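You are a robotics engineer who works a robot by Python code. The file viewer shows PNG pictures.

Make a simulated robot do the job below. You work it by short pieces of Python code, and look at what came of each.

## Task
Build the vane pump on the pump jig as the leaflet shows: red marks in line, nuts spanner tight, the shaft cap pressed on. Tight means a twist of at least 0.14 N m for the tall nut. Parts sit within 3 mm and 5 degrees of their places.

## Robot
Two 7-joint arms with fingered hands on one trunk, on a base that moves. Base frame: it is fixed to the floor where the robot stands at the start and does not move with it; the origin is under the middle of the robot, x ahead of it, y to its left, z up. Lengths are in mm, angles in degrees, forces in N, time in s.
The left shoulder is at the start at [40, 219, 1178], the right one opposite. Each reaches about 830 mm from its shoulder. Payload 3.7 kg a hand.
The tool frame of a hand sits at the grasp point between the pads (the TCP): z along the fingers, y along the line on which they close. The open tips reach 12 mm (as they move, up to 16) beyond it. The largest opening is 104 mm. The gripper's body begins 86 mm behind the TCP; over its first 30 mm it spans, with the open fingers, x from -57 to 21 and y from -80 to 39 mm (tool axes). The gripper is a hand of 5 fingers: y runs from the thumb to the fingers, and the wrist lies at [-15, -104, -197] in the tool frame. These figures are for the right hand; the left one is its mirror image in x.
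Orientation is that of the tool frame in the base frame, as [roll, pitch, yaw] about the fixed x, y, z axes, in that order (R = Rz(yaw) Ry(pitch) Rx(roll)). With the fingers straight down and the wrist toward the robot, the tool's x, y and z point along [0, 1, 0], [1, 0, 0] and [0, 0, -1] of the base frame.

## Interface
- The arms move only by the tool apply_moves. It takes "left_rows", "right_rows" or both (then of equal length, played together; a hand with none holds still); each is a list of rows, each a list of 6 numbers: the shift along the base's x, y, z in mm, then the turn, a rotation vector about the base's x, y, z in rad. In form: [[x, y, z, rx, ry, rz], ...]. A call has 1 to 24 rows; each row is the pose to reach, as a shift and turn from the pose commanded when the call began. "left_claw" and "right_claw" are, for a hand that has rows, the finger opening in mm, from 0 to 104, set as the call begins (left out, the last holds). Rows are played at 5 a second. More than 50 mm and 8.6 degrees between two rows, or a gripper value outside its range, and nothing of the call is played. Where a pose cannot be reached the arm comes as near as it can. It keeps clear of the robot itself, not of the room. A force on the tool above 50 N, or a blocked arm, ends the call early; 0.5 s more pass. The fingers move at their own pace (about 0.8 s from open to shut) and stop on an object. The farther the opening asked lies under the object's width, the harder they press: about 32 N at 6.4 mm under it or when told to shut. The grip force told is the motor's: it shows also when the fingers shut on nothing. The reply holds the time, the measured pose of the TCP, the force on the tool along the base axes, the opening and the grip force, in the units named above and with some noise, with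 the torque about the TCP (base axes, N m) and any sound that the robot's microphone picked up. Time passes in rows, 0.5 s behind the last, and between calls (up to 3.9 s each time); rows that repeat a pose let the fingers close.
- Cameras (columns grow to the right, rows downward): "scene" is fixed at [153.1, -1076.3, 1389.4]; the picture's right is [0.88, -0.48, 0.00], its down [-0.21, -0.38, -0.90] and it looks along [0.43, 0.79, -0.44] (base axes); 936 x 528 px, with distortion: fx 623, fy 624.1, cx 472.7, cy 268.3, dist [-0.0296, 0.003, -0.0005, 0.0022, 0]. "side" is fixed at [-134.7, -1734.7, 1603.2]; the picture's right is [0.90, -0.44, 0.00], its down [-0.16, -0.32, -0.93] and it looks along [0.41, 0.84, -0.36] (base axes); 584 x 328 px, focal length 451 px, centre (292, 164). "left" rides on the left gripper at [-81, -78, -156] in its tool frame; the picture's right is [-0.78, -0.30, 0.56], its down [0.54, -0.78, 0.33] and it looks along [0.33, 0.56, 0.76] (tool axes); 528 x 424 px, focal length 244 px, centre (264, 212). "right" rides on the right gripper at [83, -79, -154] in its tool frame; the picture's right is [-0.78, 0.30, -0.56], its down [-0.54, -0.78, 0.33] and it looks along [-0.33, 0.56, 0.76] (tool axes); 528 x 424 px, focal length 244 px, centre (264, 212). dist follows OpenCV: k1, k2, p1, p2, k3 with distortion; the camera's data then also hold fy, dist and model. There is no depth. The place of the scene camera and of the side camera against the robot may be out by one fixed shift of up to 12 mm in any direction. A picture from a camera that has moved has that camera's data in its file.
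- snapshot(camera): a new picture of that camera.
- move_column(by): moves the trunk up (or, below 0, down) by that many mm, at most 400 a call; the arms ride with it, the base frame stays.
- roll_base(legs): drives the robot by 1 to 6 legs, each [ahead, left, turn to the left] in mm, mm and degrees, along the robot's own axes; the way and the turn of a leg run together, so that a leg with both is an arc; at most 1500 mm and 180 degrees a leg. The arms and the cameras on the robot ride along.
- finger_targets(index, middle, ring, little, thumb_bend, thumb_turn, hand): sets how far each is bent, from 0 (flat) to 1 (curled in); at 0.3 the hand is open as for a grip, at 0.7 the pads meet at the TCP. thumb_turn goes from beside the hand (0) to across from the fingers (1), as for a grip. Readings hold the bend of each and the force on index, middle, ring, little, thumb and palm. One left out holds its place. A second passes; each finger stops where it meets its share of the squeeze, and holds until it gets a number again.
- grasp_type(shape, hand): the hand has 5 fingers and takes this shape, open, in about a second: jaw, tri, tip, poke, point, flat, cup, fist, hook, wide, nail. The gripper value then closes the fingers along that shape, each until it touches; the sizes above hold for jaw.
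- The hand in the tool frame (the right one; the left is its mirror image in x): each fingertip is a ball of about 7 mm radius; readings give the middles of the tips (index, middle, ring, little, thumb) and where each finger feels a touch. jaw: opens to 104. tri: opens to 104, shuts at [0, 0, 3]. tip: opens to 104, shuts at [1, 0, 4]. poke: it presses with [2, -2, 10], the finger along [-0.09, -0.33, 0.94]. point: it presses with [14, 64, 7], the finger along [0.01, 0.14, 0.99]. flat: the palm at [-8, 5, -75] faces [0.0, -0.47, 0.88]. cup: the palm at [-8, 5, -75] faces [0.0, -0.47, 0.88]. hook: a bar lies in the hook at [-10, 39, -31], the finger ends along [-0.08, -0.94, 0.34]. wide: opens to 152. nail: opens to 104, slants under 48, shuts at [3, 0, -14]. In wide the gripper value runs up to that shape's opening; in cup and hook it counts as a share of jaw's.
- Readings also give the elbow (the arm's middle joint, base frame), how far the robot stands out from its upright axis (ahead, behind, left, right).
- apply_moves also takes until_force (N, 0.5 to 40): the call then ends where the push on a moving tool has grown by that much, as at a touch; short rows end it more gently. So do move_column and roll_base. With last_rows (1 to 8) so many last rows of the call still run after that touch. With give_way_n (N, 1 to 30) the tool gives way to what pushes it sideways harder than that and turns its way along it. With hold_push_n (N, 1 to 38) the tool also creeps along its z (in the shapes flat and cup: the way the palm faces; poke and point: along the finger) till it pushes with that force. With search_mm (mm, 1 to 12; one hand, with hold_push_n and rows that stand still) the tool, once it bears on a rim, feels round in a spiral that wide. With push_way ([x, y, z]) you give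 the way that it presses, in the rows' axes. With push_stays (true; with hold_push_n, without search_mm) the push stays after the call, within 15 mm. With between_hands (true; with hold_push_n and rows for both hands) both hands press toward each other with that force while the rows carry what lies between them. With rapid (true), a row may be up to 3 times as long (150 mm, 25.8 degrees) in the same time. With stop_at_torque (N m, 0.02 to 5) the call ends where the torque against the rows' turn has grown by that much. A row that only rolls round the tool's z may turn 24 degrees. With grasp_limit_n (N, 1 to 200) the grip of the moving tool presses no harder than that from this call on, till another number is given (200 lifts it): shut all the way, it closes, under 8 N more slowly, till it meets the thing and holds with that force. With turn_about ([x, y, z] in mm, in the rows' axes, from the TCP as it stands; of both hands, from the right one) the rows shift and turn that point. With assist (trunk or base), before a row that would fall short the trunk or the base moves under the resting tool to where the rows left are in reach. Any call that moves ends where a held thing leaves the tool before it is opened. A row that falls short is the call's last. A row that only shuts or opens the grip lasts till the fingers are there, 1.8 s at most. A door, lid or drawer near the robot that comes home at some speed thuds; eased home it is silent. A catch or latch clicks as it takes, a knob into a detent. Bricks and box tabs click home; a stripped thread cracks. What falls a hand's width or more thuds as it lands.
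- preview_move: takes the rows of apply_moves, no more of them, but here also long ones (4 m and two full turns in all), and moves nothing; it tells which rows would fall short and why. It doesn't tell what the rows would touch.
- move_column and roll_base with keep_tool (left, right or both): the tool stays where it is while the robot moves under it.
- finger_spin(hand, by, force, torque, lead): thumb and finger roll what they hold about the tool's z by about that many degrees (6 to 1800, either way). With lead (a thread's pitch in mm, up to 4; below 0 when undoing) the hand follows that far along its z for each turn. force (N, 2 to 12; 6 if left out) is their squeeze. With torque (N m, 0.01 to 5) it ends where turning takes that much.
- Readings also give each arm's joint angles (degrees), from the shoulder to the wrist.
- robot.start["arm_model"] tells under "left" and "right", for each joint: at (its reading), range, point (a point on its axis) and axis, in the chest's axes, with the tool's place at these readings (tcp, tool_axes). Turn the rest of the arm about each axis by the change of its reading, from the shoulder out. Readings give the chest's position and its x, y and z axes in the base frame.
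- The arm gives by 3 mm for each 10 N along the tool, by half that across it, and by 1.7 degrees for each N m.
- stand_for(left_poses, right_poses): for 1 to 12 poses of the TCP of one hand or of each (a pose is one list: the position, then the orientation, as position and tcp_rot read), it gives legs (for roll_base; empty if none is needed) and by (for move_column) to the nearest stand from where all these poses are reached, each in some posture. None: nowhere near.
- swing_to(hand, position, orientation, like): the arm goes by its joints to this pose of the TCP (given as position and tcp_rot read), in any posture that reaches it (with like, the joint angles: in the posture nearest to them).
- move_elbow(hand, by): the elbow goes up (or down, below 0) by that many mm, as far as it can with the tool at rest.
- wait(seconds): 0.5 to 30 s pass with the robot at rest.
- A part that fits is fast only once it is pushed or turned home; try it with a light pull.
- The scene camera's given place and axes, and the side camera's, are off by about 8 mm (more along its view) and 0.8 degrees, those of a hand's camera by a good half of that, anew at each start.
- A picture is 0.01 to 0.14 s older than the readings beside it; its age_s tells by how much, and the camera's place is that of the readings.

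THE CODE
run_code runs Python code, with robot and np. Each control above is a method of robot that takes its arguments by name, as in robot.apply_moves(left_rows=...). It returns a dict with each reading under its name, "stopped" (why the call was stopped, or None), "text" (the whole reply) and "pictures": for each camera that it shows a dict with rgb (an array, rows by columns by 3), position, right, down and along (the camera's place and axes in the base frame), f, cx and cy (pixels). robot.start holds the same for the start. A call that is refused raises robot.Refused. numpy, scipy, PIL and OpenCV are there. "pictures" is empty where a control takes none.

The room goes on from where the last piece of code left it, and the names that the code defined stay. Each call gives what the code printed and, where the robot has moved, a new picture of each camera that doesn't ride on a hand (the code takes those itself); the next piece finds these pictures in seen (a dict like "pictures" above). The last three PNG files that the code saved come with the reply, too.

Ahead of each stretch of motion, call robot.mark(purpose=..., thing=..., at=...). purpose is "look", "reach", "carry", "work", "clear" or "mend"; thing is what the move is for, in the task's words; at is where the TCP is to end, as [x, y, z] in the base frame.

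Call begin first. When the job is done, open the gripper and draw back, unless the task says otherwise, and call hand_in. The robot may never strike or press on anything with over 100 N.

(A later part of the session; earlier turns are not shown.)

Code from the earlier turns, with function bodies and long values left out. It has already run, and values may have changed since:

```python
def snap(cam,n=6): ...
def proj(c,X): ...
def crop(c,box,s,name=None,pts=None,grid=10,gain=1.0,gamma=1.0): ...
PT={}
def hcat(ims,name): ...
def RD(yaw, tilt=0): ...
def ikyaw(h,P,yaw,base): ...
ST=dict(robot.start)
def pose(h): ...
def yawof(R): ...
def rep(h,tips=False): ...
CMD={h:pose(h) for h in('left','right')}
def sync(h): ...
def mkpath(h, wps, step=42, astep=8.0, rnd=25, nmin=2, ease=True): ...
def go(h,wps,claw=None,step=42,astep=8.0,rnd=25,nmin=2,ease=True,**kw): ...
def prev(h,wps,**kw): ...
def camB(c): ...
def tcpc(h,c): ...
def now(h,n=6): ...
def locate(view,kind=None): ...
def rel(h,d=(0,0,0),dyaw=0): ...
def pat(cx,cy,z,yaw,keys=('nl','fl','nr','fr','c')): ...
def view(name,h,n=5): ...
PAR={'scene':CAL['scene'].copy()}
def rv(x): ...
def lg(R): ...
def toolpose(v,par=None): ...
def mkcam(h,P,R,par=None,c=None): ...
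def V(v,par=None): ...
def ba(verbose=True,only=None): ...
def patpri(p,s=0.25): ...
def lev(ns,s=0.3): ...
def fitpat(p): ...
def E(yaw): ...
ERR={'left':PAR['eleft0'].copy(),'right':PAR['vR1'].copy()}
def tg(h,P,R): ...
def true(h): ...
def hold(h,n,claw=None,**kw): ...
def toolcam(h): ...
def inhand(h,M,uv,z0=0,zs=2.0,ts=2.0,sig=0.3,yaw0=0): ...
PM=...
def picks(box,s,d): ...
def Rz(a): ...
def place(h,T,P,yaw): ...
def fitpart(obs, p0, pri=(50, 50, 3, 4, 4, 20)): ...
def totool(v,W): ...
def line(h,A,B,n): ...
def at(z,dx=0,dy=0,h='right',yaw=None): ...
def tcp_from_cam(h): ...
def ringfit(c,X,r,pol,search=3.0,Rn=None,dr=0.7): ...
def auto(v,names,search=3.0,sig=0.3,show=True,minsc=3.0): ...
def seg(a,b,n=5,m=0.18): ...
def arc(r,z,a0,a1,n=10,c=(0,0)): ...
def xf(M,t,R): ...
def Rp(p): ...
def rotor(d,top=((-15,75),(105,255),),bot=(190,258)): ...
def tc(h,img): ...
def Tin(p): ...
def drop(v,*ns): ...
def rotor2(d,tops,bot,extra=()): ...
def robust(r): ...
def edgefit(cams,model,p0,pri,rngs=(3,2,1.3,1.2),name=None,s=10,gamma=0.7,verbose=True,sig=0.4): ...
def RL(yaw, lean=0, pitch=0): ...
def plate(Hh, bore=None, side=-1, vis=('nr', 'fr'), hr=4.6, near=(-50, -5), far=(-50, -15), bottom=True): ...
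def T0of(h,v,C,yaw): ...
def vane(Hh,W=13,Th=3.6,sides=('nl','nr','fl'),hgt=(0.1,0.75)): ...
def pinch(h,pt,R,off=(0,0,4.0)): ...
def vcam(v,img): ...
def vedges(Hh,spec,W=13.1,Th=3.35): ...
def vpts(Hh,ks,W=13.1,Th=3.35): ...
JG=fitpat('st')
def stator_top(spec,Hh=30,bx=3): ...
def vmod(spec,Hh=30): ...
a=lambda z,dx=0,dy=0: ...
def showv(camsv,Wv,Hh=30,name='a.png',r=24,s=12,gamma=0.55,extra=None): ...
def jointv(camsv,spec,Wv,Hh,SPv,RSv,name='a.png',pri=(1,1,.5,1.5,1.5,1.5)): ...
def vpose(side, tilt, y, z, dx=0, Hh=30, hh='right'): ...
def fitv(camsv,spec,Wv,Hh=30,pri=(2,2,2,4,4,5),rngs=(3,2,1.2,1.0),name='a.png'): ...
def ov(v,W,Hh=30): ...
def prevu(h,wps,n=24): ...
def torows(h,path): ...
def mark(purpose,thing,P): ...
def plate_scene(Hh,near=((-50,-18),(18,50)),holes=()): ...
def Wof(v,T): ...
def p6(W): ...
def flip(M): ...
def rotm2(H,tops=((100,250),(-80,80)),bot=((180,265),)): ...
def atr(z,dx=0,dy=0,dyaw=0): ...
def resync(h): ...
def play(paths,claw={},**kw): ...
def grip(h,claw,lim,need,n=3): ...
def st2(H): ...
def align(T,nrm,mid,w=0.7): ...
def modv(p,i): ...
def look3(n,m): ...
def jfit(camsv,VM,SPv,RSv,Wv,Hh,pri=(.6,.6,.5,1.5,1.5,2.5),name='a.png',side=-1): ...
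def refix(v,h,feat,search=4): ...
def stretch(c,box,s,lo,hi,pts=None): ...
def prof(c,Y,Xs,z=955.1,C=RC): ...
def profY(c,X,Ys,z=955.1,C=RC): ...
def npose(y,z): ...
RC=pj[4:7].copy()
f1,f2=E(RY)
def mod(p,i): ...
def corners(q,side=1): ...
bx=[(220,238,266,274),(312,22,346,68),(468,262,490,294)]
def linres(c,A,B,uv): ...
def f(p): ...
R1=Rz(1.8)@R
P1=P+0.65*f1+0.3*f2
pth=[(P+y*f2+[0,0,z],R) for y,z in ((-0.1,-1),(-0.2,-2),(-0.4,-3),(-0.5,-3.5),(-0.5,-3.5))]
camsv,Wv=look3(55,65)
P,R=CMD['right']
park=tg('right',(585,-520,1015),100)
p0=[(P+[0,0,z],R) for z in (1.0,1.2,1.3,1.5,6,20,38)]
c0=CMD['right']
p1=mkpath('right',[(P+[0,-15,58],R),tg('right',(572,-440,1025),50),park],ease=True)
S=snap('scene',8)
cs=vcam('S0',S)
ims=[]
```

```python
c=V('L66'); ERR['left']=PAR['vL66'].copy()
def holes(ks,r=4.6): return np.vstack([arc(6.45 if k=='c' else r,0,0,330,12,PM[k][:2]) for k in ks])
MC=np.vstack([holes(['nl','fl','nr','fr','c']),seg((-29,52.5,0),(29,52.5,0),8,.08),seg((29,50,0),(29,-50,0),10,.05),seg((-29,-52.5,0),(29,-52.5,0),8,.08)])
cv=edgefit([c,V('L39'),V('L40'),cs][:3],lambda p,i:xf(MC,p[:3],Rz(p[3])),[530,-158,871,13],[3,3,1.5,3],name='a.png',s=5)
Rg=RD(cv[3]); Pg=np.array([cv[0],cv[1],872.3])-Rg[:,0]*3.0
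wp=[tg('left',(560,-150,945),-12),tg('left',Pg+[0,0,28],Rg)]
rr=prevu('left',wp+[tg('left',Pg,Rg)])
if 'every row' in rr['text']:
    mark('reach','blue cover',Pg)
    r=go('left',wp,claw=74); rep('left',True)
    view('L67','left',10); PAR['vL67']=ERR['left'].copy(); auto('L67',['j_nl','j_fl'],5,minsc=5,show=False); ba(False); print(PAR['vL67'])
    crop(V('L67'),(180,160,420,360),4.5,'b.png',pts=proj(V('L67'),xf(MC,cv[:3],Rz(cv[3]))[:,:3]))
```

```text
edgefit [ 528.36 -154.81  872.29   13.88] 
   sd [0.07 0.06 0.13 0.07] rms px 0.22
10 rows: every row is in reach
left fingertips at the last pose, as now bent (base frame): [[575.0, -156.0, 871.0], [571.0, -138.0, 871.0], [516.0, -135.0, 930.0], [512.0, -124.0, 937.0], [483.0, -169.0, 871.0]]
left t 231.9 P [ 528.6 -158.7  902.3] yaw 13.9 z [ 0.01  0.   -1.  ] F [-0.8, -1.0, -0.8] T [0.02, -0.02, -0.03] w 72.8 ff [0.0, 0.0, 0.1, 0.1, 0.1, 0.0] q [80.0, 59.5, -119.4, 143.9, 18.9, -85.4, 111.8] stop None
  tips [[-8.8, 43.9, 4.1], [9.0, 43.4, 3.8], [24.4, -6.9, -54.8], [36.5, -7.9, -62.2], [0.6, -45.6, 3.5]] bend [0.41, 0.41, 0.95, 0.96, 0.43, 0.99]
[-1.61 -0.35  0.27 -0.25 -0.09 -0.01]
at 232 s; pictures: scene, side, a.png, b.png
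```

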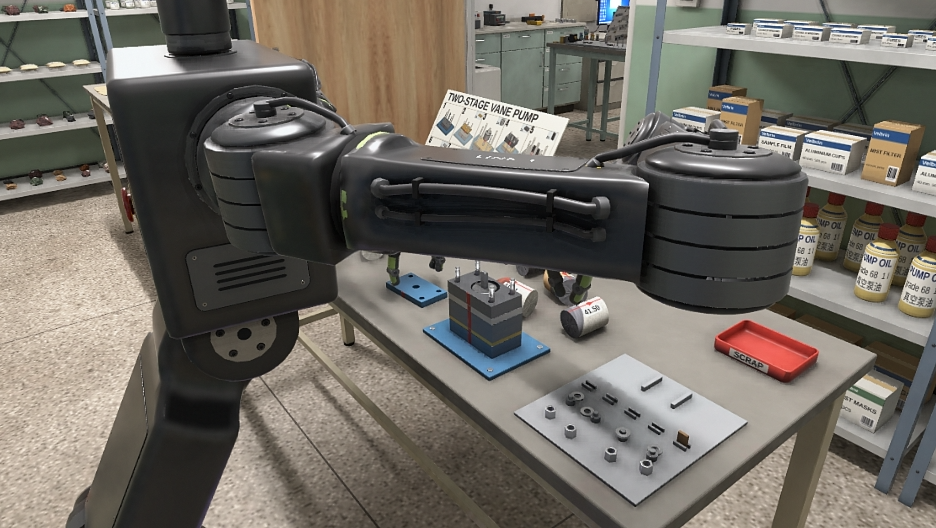

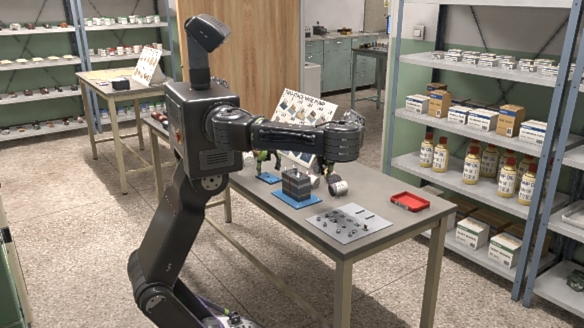

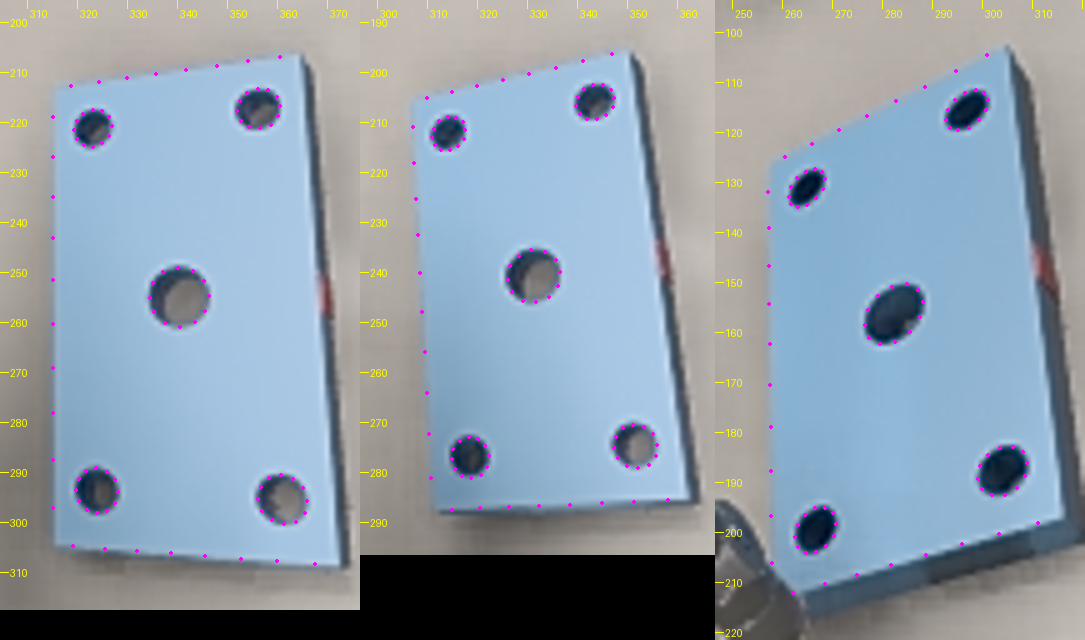

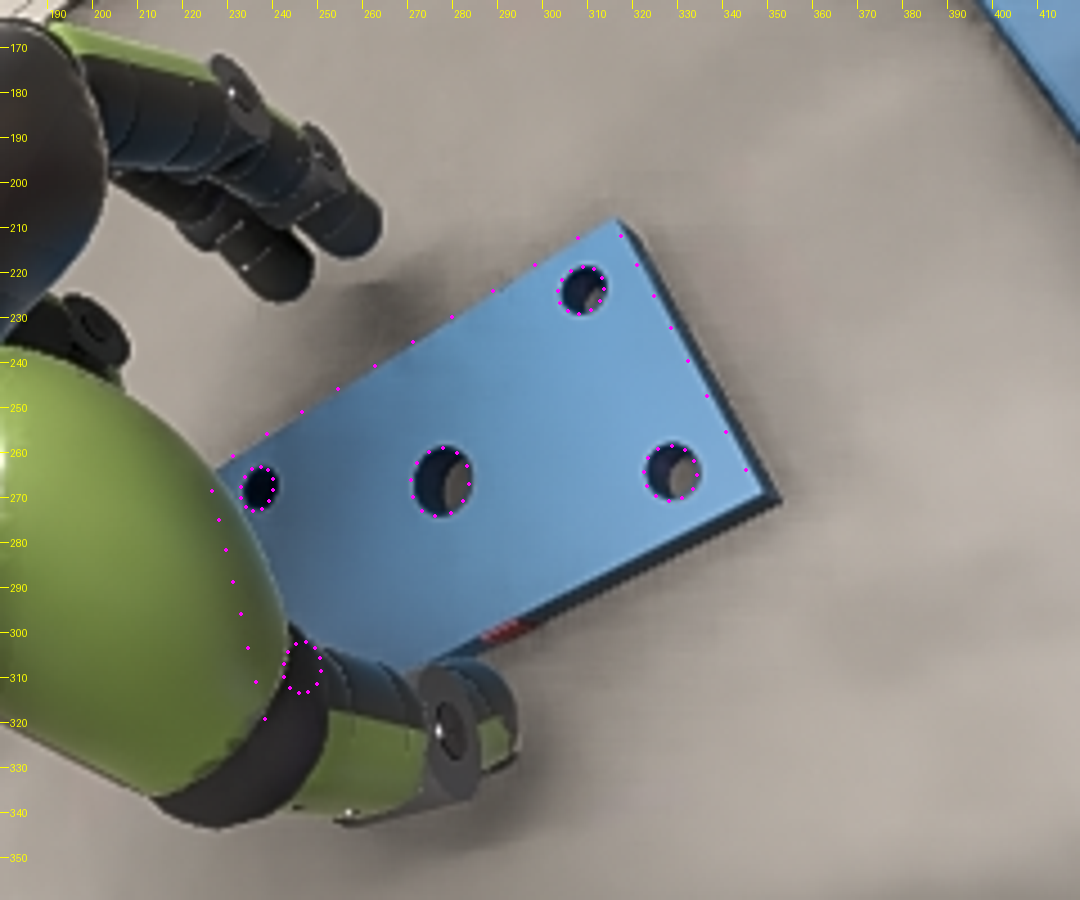

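```python
ERR['left']=PAR['vL67'].copy(); print(true('left')[0]-Pg)
r=go('left',[tg('left',Pg+[0,0,7],Rg)],step=25)
r=play({'left':[tg('left',Pg+[0,0,3],Rg),tg('left',Pg+[0,0,0.3],Rg)]},until_force=4); rep('left',True)
ok=grip('left',0,25,18)
if ok:
    mark('carry','blue cover',(JG[0],JG[1],966))
    P,R=CMD['left']
    r=play({'left':[(P+d,R) for d in ([0,0,3],[2,0,12],[14,-4,28],[26,-8,40])]}); rep('left',True); print(ST['left_touch'])
    view('L68','left',10); PAR['vL68']=ERR['left'].copy()
    def cvm(H): return plate(H,side=-1,vis=('nr','fr','c'),near=(-50,-12),far=(-50,-18))
    P,R=toolpose('L68'); C0=P+R@np.array([3,0.5,0.4])
    q=edgefit([V('L68')],lambda p,i:xf(cvm(p[6]),p[:3],Rp(p)),[*C0,0,0,cv[3],12],[3,3,1.5,2,2,3,1],name='b.png',s=7)
    T=totool('L68',(q[:3],Rp(q))); print(T)
```

```text
[-0.04 -0.57 29.49]
left t 233.7 P [ 529.2 -157.   872.4] yaw 13.9 z [ 0.    0.01 -1.  ] F [0.3, 0.3, 0.1] T [0.01, 0.01, -0.01] w 72.8 ff [0.0, 0.0, 0.1, 0.0, 0.0, 0.1] q [75.4, 58.1, -120.6, 140.1, 14.0, -83.4, 113.4] stop None
  tips [[-8.8, 43.9, 4.1], [9.0, 43.4, 3.8], [24.4, -6.9, -54.8], [36.5, -7.9, -62.2], [0.6, -45.6, 3.5]] bend [0.41, 0.41, 0.95, 0.96, 0.43, 0.99]
left t 235.4 P [ 529.2 -157.2  872.5] yaw 13.9 z [ 0.  0. -1.] F [0.7, -0.5, 0.2] T [-0.03, 0.05, 0.03] w 47.9 ff [12.2, 12.1, 0.0, 0.1, 24.8, 0.0] q [75.5, 58.1, -120.6, 140.1, 14.1, -83.3, 113.4] stop None
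  tips [[-9.0, 34.0, 4.5], [8.9, 34.0, 4.0], [25.4, -7.5, -60.7], [36.4, -8.7, -66.8], [-0.1, -32.9, 3.2]] bend [0.49, 0.49, 0.99, 1.0, 0.55, 1.0]
left t 236.7 P [ 554.8 -166.2  913.7] yaw 13.8 z [ 0.  0. -1.] F [0.4, -0.4, -1.1] T [0.0, -0.02, -0.02] w 47.7 ff [12.3, 11.9, 0.0, 0.0, 24.1, 0.0] q [83.4, 57.5, -116.2, 140.8, 25.8, -84.0, 109.4] stop None
  tips [[-8.0, 34.1, 4.5], [8.9, 34.0, 4.0], [26.2, -5.8, -66.0], [36.9, -4.8, -70.9], [-0.1, -32.9, 3.2]] bend [0.49, 0.5, 1.0, 1.0, 0.55, 1.0]
[[-7.8, 30.2, 4.1], [9.8, 30.7, 4.9], None, None, [0.8, -28.3, 3.5]]
edgefit [ 554.71 -162.76  911.45   -0.22    0.72   14.37   11.44] 
   sd [0.21 0.21 0.43 0.38 0.43 0.16 0.45] rms px 0.19
(array([2.96, 0.35, 1.15]), array([[ 0.01,  1.  ,  0.  ],
       [ 1.  , -0.01,  0.01],
       [ 0.01,  0.  , -1.  ]]))
at 237 s; pictures: scene, side, b.png
```

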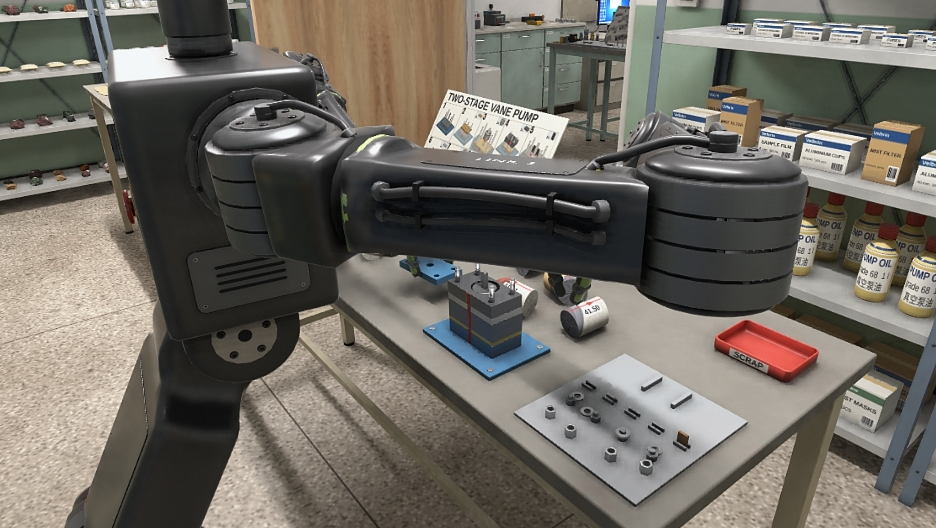

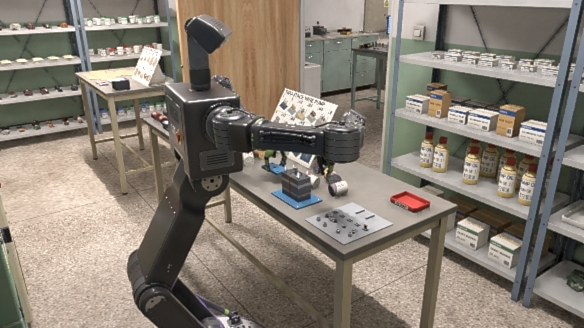

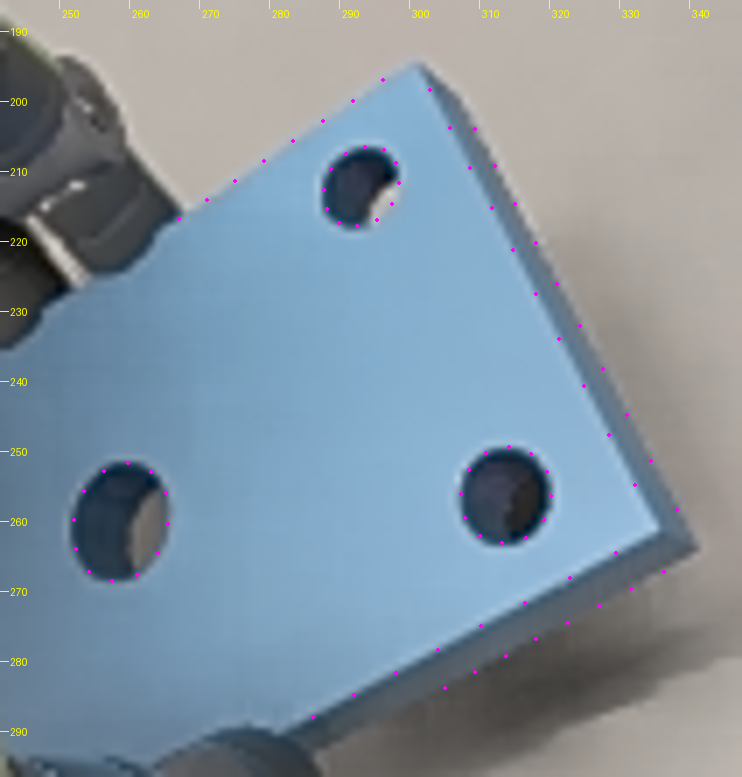

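```python
ERR['left']=PAR['vL46'].copy(); HC=11.5
wp=[tg('left',(598,-195,1000),12),tg('left',(592,-262,1022),11),at(1018,4,12,'left'),at(999,h='left')]
pp=mkpath('left',wp,rnd=18); print(np.array([p[0] for p in pp]))
rr=prevu('left',wp+[at(966,h='left')])
if 'every row is in reach' in rr['text']:
    r=play({'left':pp}); rep('left',True)
    view('L69','left',10); view('R57','right',10); S=snap('scene',8); cs=vcam('S0',S)
    PAR['vR57']=PAR['vR56'].copy(); auto('R57',['j_nl','j_nr','j_fr','nut1','nut2','nut3','w1','w2','w3'],3,minsc=4,show=False)
    PAR['vL69']=PAR['vL46'].copy(); auto('L69',['j_nl','j_nr','j_fr'],5,minsc=4); ba(False); print(PAR['vL69'],PAR['vR57'])
    MR=np.vstack([seg((-29,-52.5,0),(20,-52.5,0),8,.08),seg((-29,-52.5,-HC),(20,-52.5,-HC),8,.08),seg((-29,52.5,0),(29,52.5,0),8,.08),seg((-29,-50,0),(-29,-15,0),6,.05),seg((-29,20,0),(-29,50,0),6,.05),seg((29,50,0),(29,15,0),6,.05),holes(['nr','nl','fl','c'])])
    def mod(p,i): return xf([cvm(HC),MR,plate_scene(HC,near=((-50,-20),))][i],p[:3]+p[6+3*i:9+3*i],Rp(p))
    W=Wof('L69',T); print(np.array(p6(W)))
    q=edgefit([V('L69'),V('R57'),cs],mod,p6(W)+[0]*9,[2,2,2,1.5,1.5,3]+[.3]*3+[.5]*3+[.7]*3,name='a.png',s=7,rngs=(2.5,1.5,1.2,1.0))
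    print('bottom',q[:3]+Rp(q)@[0,0,-HC], JG)
```

```text
[[ 565.32 -171.56  930.23]
 [ 581.01 -182.81  962.78]
 [ 595.77 -195.27  994.3 ]
 [ 596.76 -225.65 1010.68]
 [ 592.55 -261.45 1021.15]
 [ 580.72 -297.02 1021.84]
 [ 567.45 -332.55 1020.7 ]
 [ 558.71 -356.56 1011.26]
 [ 556.22 -363.92 1001.07]]
9 rows: every row is in reach
left fingertips at the last pose, as now bent (base frame): [[589.0, -367.0, 965.0], [587.0, -350.0, 966.0], [545.0, -339.0, 1035.0], [543.0, -328.0, 1040.0], [522.0, -368.0, 966.0]]
left t 239.6 P [ 553.3 -365.2 1001.9] yaw 8.6 z [ 0.01  0.01 -1.  ] F [0.2, 0.3, -1.3] T [-0.01, -0.03, 0.0] w 47.3 ff [11.9, 11.8, 0.0, 0.0, 23.7, 0.0] q [93.0, 14.7, -100.7, 129.9, 54.7, -101.9, 123.0] stop None
  tips [[-8.0, 34.1, 4.5], [8.9, 34.0, 4.0], [26.2, -5.8, -66.0], [36.9, -4.8, -70.9], [-0.1, -32.9, 3.2]] bend [0.49, 0.5, 1.0, 1.0, 0.55, 1.0]
[-2.1  -0.27  0.16 -0.27  0.1   0.07] [-0.8  -3.36 -0.71 -0.19  0.51 -0.77]
[ 554.04 -361.2  1000.1     0.09    0.24    9.05]
edgefit [ 554.33 -361.08  999.88    0.32   -0.31    9.14   -0.1    -0.01   -0.04    0.09    0.08   -0.09    0.37   -0.1     0.35] 
   sd [0.27 0.31 0.34 0.14 0.22 0.11 0.25 0.27 0.26 0.27 0.4  0.36 0.44 0.57 0.42] rms px 0.27
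bottom [ 554.38 -361.01  988.38] [ 554.72 -359.93  979.81    9.15]
at 240 s; pictures: scene, side, f.png, a.png
```

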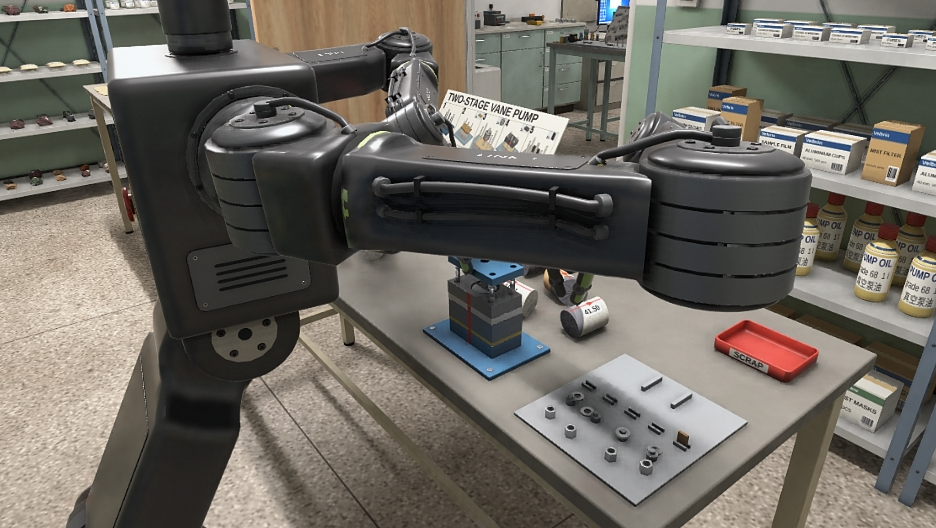

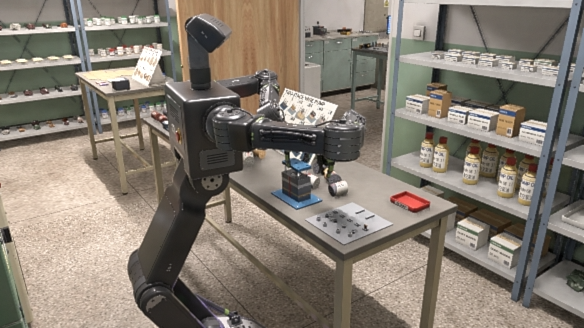

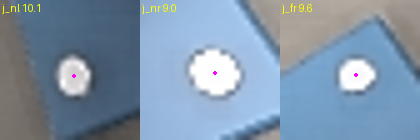

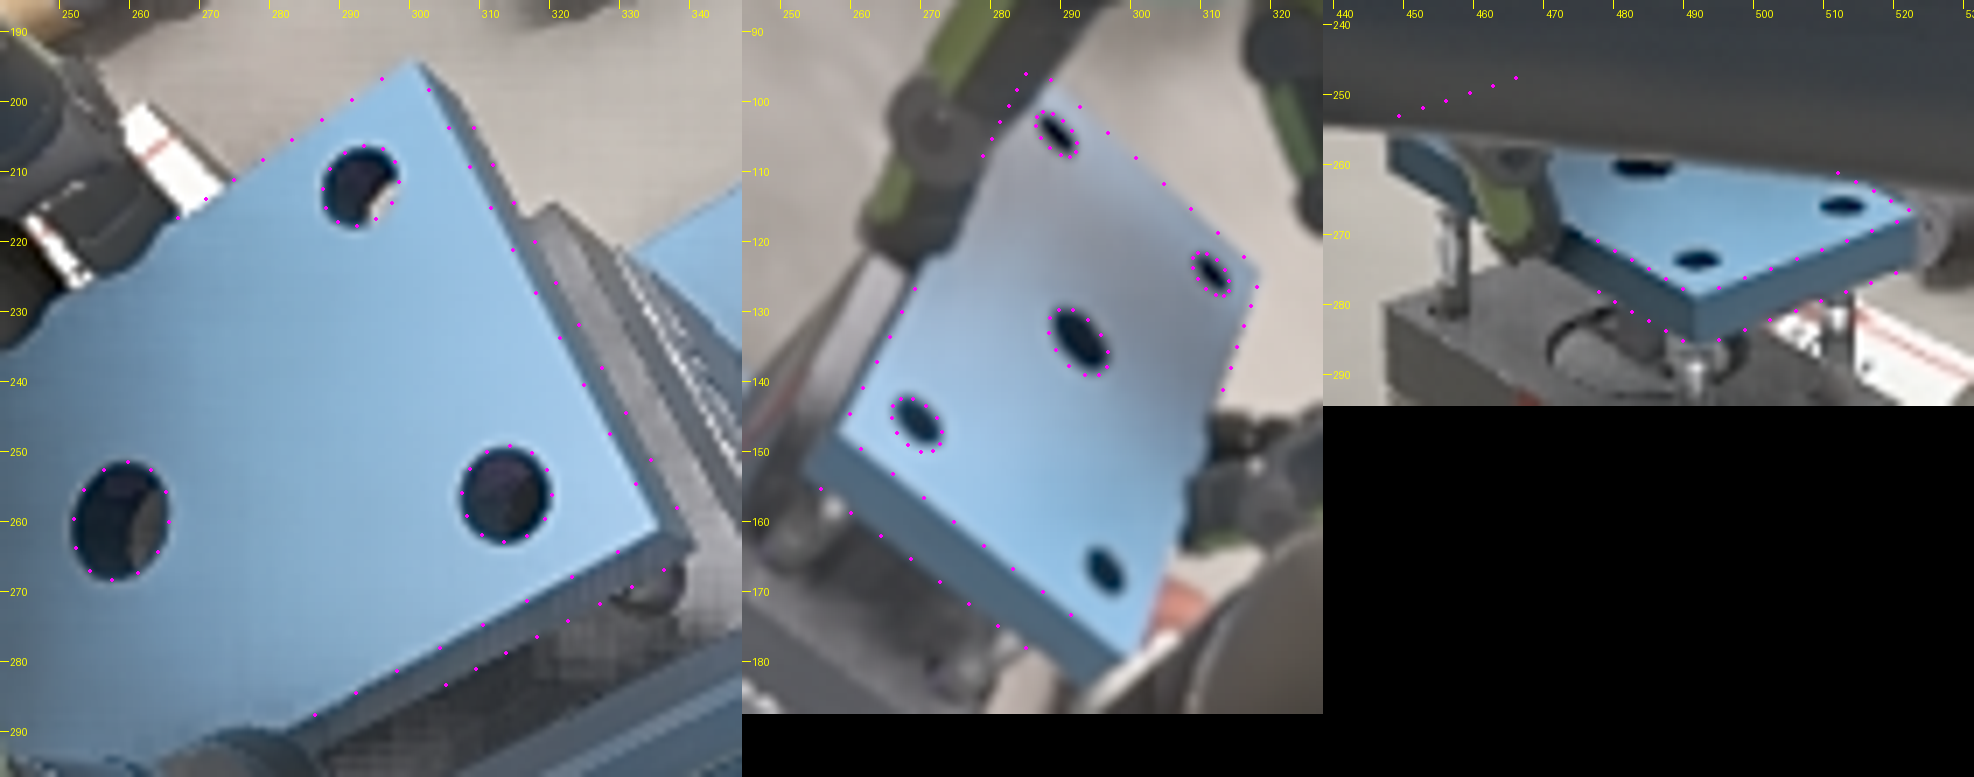

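```python
ERR['left']=PAR['vL69'].copy(); T=totool('L69',(q[:3],Rp(q)))
mark('work','blue cover',at(966,h='left'))
pth=[at(z,-0.1,0.1,'left') for z in (997,994,991,988,984,979,974,970,967.5,966,964.8)]
r=play({'left':pth},until_force=5); rep('left',True); print(CMD['left'][0]-pth[-1][0])
view('L70','left',8); view('R58','right',8); S=snap('scene',8); cs=vcam('S0',S)
hcat([crop(V('L70'),(220,170,420,370),4),crop(cs,(440,250,530,340),9)],'a.png')
```

```text
ENDED EARLY stopped in row 9 (left hand): the force on the tool changed by as much as was asked; the commanded pose now lies on the row's line, as far along as the tool got
left t 241.8 P [ 553.6 -362.6  979.4] yaw 8.7 z [ 0.01  0.01 -1.  ] F [-0.1, 0.2, -1.0] T [-0.03, 0.01, 0.03] w 46.8 ff [11.9, 11.5, 0.1, 0.0, 24.6, 0.0] q [90.2, 14.8, -103.5, 129.1, 50.5, -100.9, 123.5] stop stopped in row 9 (left hand): the force on the tool changed by as much as was asked; the commanded pose now lies on the row's line, as far along as the tool got
  tips [[-8.0, 34.1, 4.5], [8.9, 34.0, 4.0], [26.2, -5.8, -66.0], [36.9, -4.8, -70.9], [-0.1, -32.9, 3.2]] bend [0.49, 0.5, 1.0, 1.0, 0.55, 1.0]
[ 0.    0.   12.19]
at 242 s; pictures: scene, side, a.png
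```

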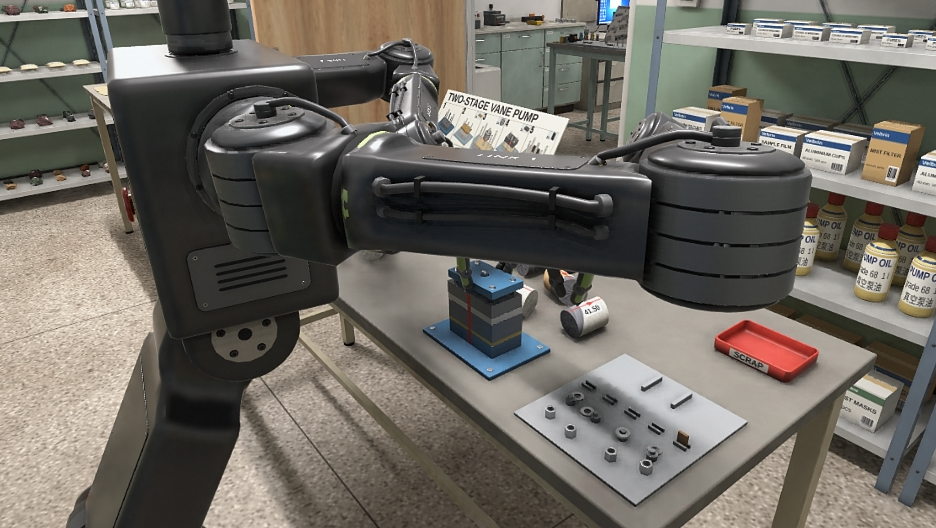

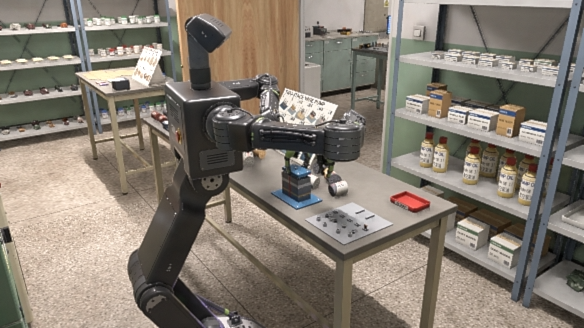

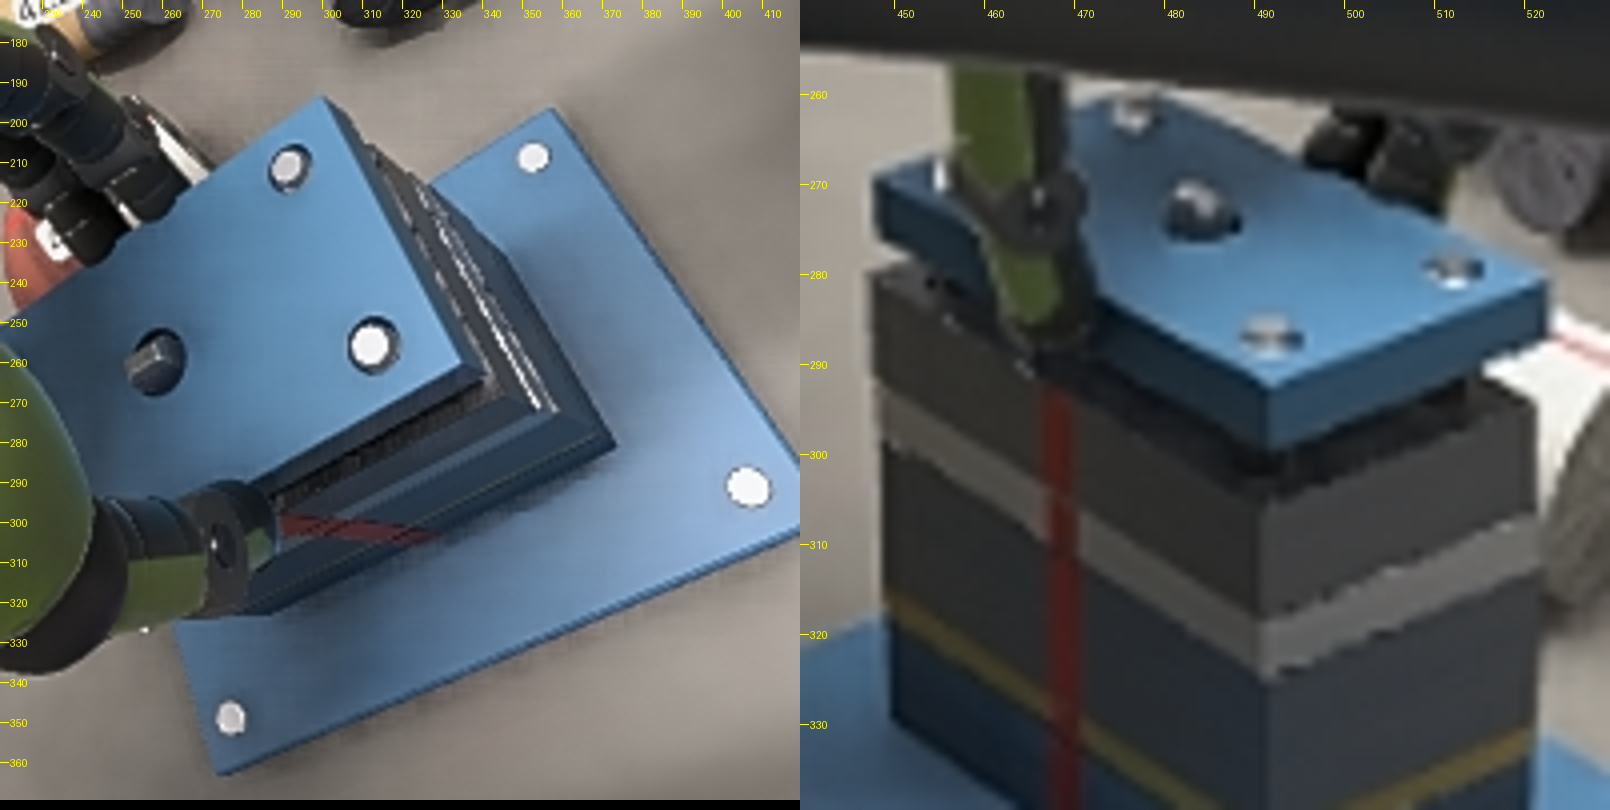

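```python
PAR['vL70']=PAR['vL69'].copy(); auto('L70',['j_nl','j_nr','j_fr','st_nr','st_fr'],4,minsc=4)
PAR['vR58']=PAR['vR57'].copy(); auto('R58',['j_nl','j_nr','j_fr','nut1','nut2','nut3','w1','w2','w3'],3,minsc=4,show=False); ba(False); print(PAR['vL70'],PAR['vR58'])
W=Wof('L70',T); print(np.array(p6(W)))
q=edgefit([V('L70'),V('R58'),cs],mod,p6(W)+[0]*9,[2,2,2,2.5,2.5,3]+[.3]*3+[.5]*3+[.7]*3,name='a.png',s=7,rngs=(2.5,1.5,1.2,1.0))
for k in('nl','fl','nr','fr'):
    d=q[:3]+Rp(q)@(np.array(PM[k])+[0,0,-HC])-PT['st_'+k]; print(k,np.round([d@f1,d@f2,d[2]],2))
```

```text
[-1.72  0.    0.62  0.09 -0.12  0.17] [-0.91 -3.44 -0.67 -0.18  0.52 -0.78]
[ 555.   -359.55  977.48    0.32   -0.28    9.25]
edgefit [ 554.92 -359.74  976.96   -1.87   -0.07    9.34    0.02    0.04    0.03   -0.09   -0.      0.06    0.07   -0.22   -0.36] 
   sd [0.27 0.31 0.35 0.13 0.22 0.12 0.25 0.27 0.27 0.27 0.39 0.37 0.43 0.57 0.42] rms px 0.25
nl [  0.36  -0.41 -16.52]
fl [  0.58  -0.41 -16.39]
nr [  0.55  -0.47 -13.83]
fr [  0.93  -0.4  -13.95]
at 242 s; pictures: f.png, a.png
```

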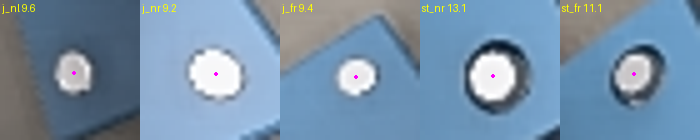

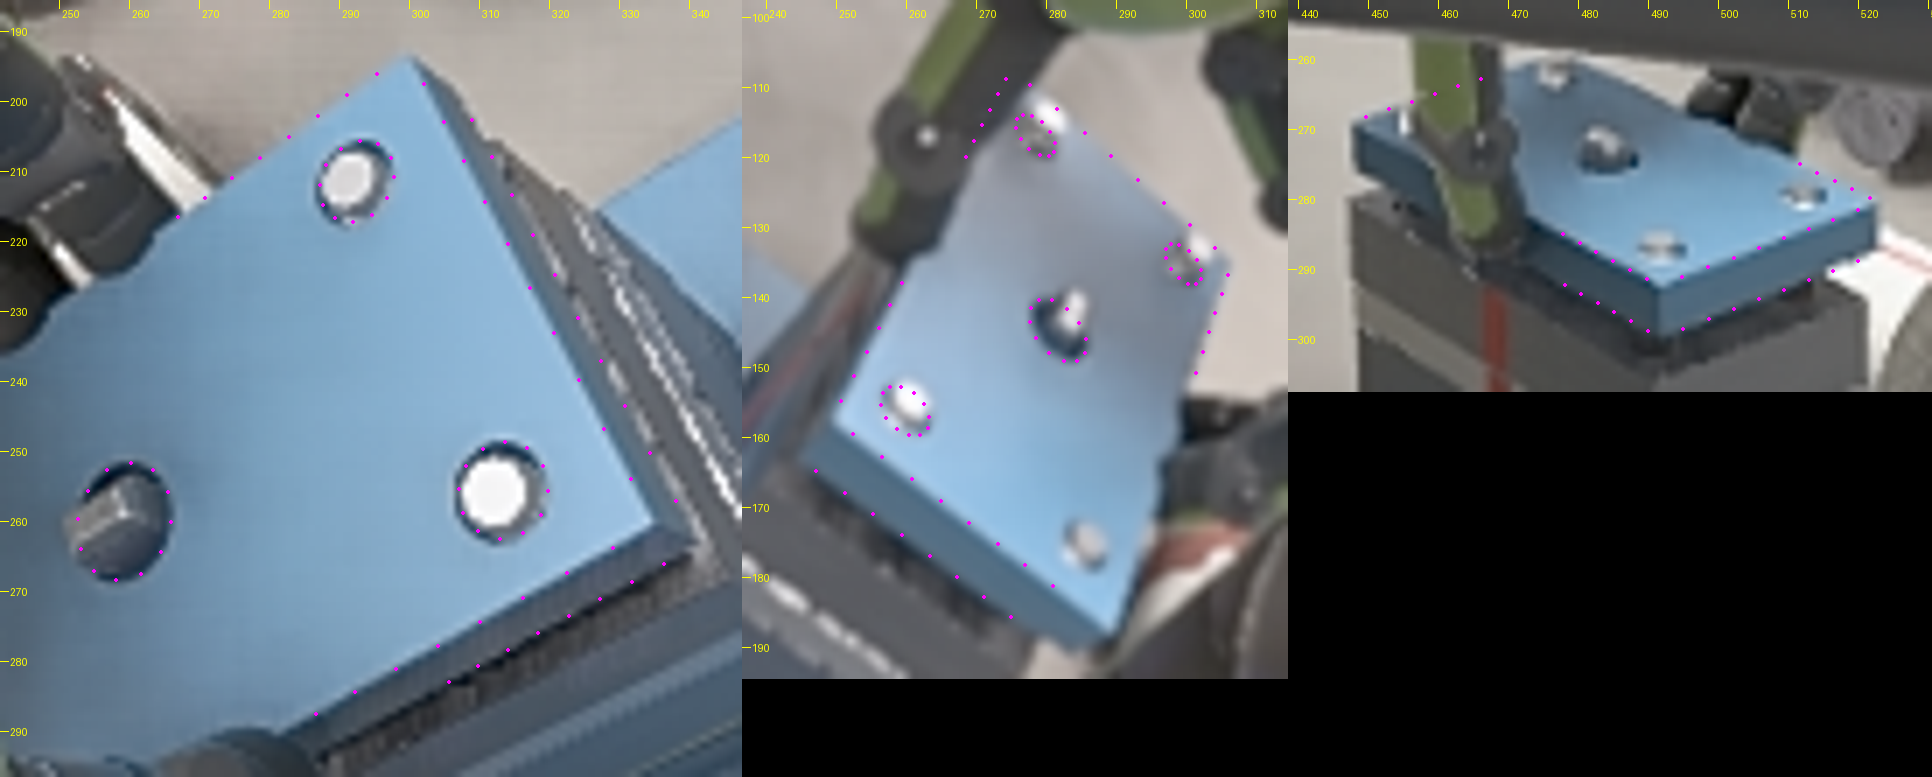

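```python
ERR['left']=PAR['vL70'].copy(); T=totool('L70',(q[:3],Rp(q)))
pth=[at(z,-0.45,0.2,'left',JG[3]) for z in (978.5,978,976,973,970,967.5,966,964.8)]
r=play({'left':pth},until_force=5); rep('left',True); print(CMD['left'][0]-pth[-1][0])
view('L71','left',8); S=snap('scene',8); cs=vcam('S0',S)
hcat([crop(V('L71'),(220,170,420,370),4),crop(cs,(440,250,530,340),9)],'a.png')
```

```text
left t 243.8 P [ 553.7 -363.4  969.5] yaw 8.2 z [ 0.    0.03 -1.  ] F [-0.6, -1.2, 2.0] T [0.02, 0.04, -0.01] w 46.8 ff [12.0, 12.1, 0.0, 0.1, 24.4, 0.1] q [89.3, 13.9, -104.5, 128.0, 50.0, -101.0, 122.8] stop None
  tips [[-8.0, 34.1, 4.5], [8.9, 34.0, 4.0], [26.2, -5.8, -66.0], [36.9, -4.8, -70.9], [-0.1, -32.9, 3.2]] bend [0.49, 0.49, 1.0, 1.0, 0.55, 1.0]
[0. 0. 0.]
at 244 s; pictures: scene, side, a.png
```

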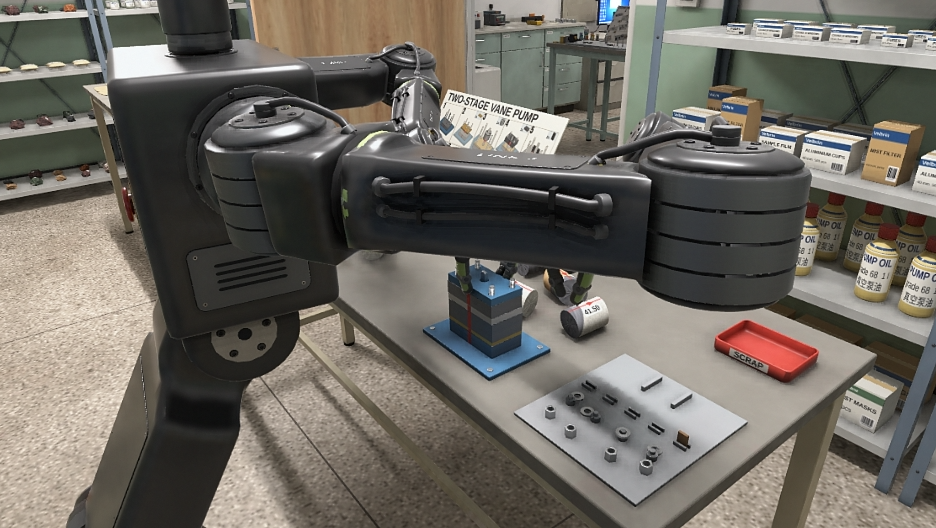

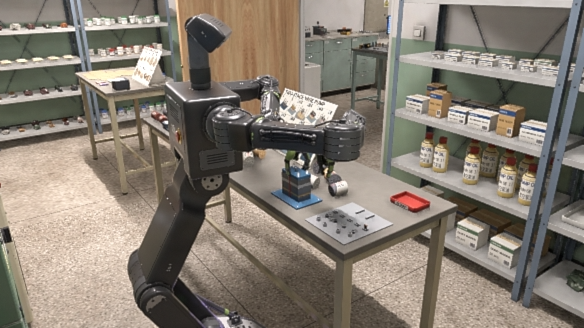

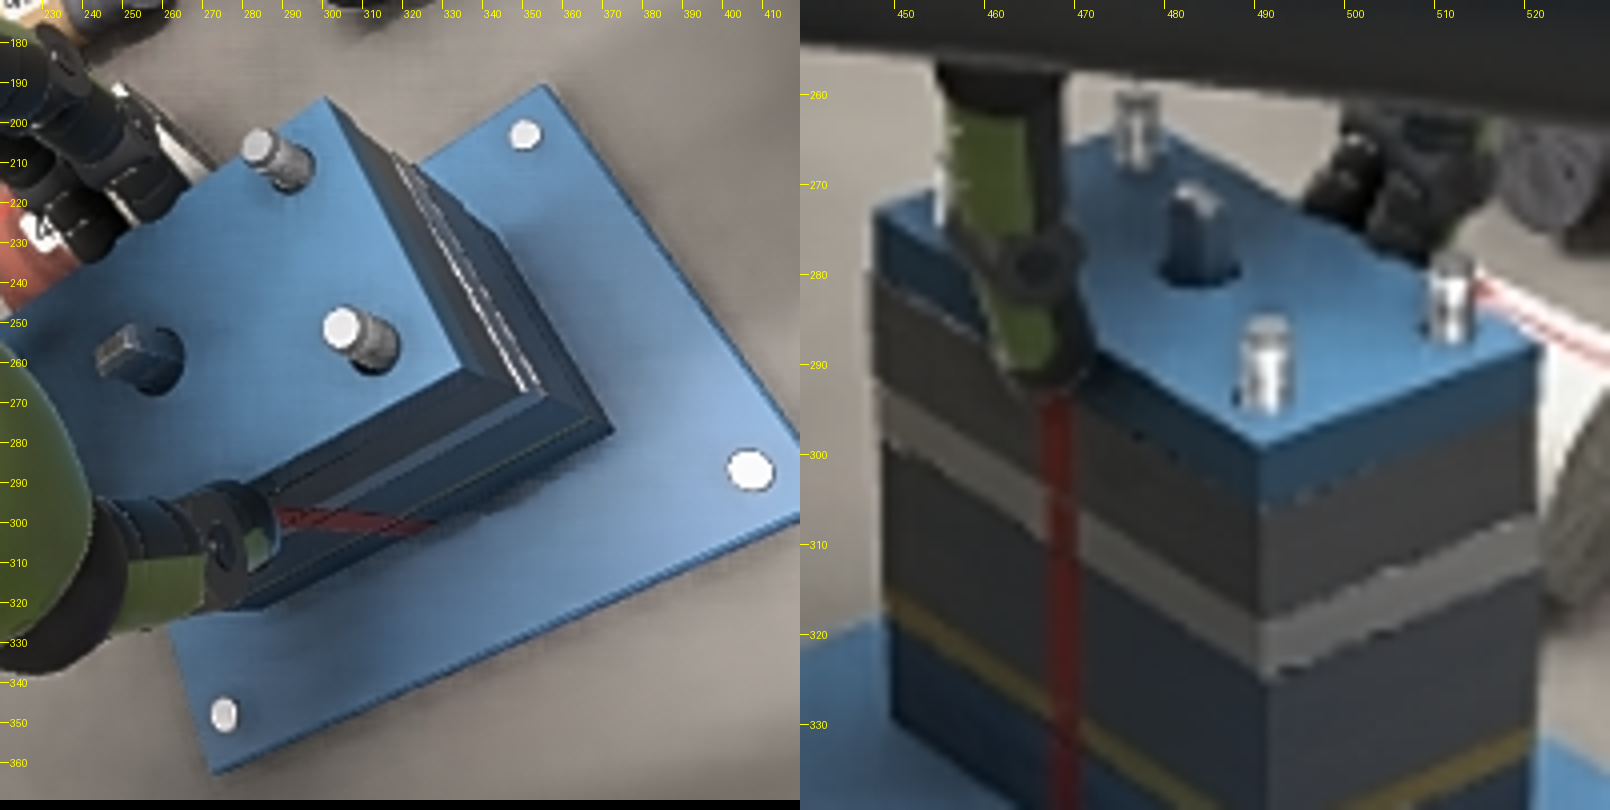

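```python
P,R=CMD['left']
parkL=tg('left',(562,-145,990),-68)
wp=[(P+[0,0,48],R),tg('left',(603,-255,1005),-28),parkL]
rr=prevu('left',wp)
mark('clear','blue cover',parkL)
r=hold('left',1,claw=76); rep('left')
if 'every row' in rr['text']:
    r=go('left',wp); rep('left')
    view('L72','left',12); view('R59','right',12); S=snap('scene',8); cs=vcam('S0',S)
    PAR['vR59']=PAR['vR58'].copy(); auto('R59',['j_nl','j_nr','j_fr','nut1','nut2','nut3','w1','w2','w3','st_nl','st_nr','st_fl','st_fr'],4,minsc=5,show=False)
    PAR['vL72']=PAR['vL66'].copy(); auto('L72',['j_nl','j_fl','j_nr','st_nl','st_fl','st_nr','st_fr'],5,minsc=5); ba(False); print(PAR['vL72'],PAR['vR59'])
    ims=[]
    for c in (V('L72'),V('R59'),cs):
        m=proj(c,[*JG[:2],955])[0].astype(int); ims.append(crop(c,(m[0]-45,m[1]-50,m[0]+45,m[1]+50),7,gamma=0.8))
    hcat(ims,'a.png')
    crop(V('R59'),(60,260,260,424),7,'b.png',gamma=0.9)
```

```text
12 rows: every row is in reach
left fingertips at the last pose, as now bent (base frame): [[567.0, -179.0, 988.0], [583.0, -173.0, 988.0], [585.0, -130.0, 1058.0], [595.0, -126.0, 1062.0], [550.0, -114.0, 989.0]]
left t 245.1 P [ 552.7 -362.5  968.7] yaw 8.2 z [-0.    0.03 -1.  ] F [0.1, -0.2, -0.1] T [-0.03, 0.01, 0.02] w 77.2 ff [0.0, 0.0, 0.0, 0.0, 0.0, 0.0] q [89.2, 13.8, -104.7, 128.0, 49.9, -101.1, 122.8] stop None
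left t 248.5 P [ 561.4 -144.9  991.8] yaw -68.0 z [-0.01 -0.   -1.  ] F [-0.4, 0.2, 0.1] T [0.03, -0.01, 0.02] w 77.0 ff [0.1, 0.0, 0.0, 0.0, 0.1, 0.1] q [103.7, 77.9, -114.4, 124.0, 104.9, -46.0, -31.4] stop None
[-1.85 -0.5   2.31 -0.06  0.13  0.13] [-0.97 -1.83 -0.65 -0.24  0.52 -0.75]
at 248 s; pictures: scene, side, f.png, a.png, b.png
```

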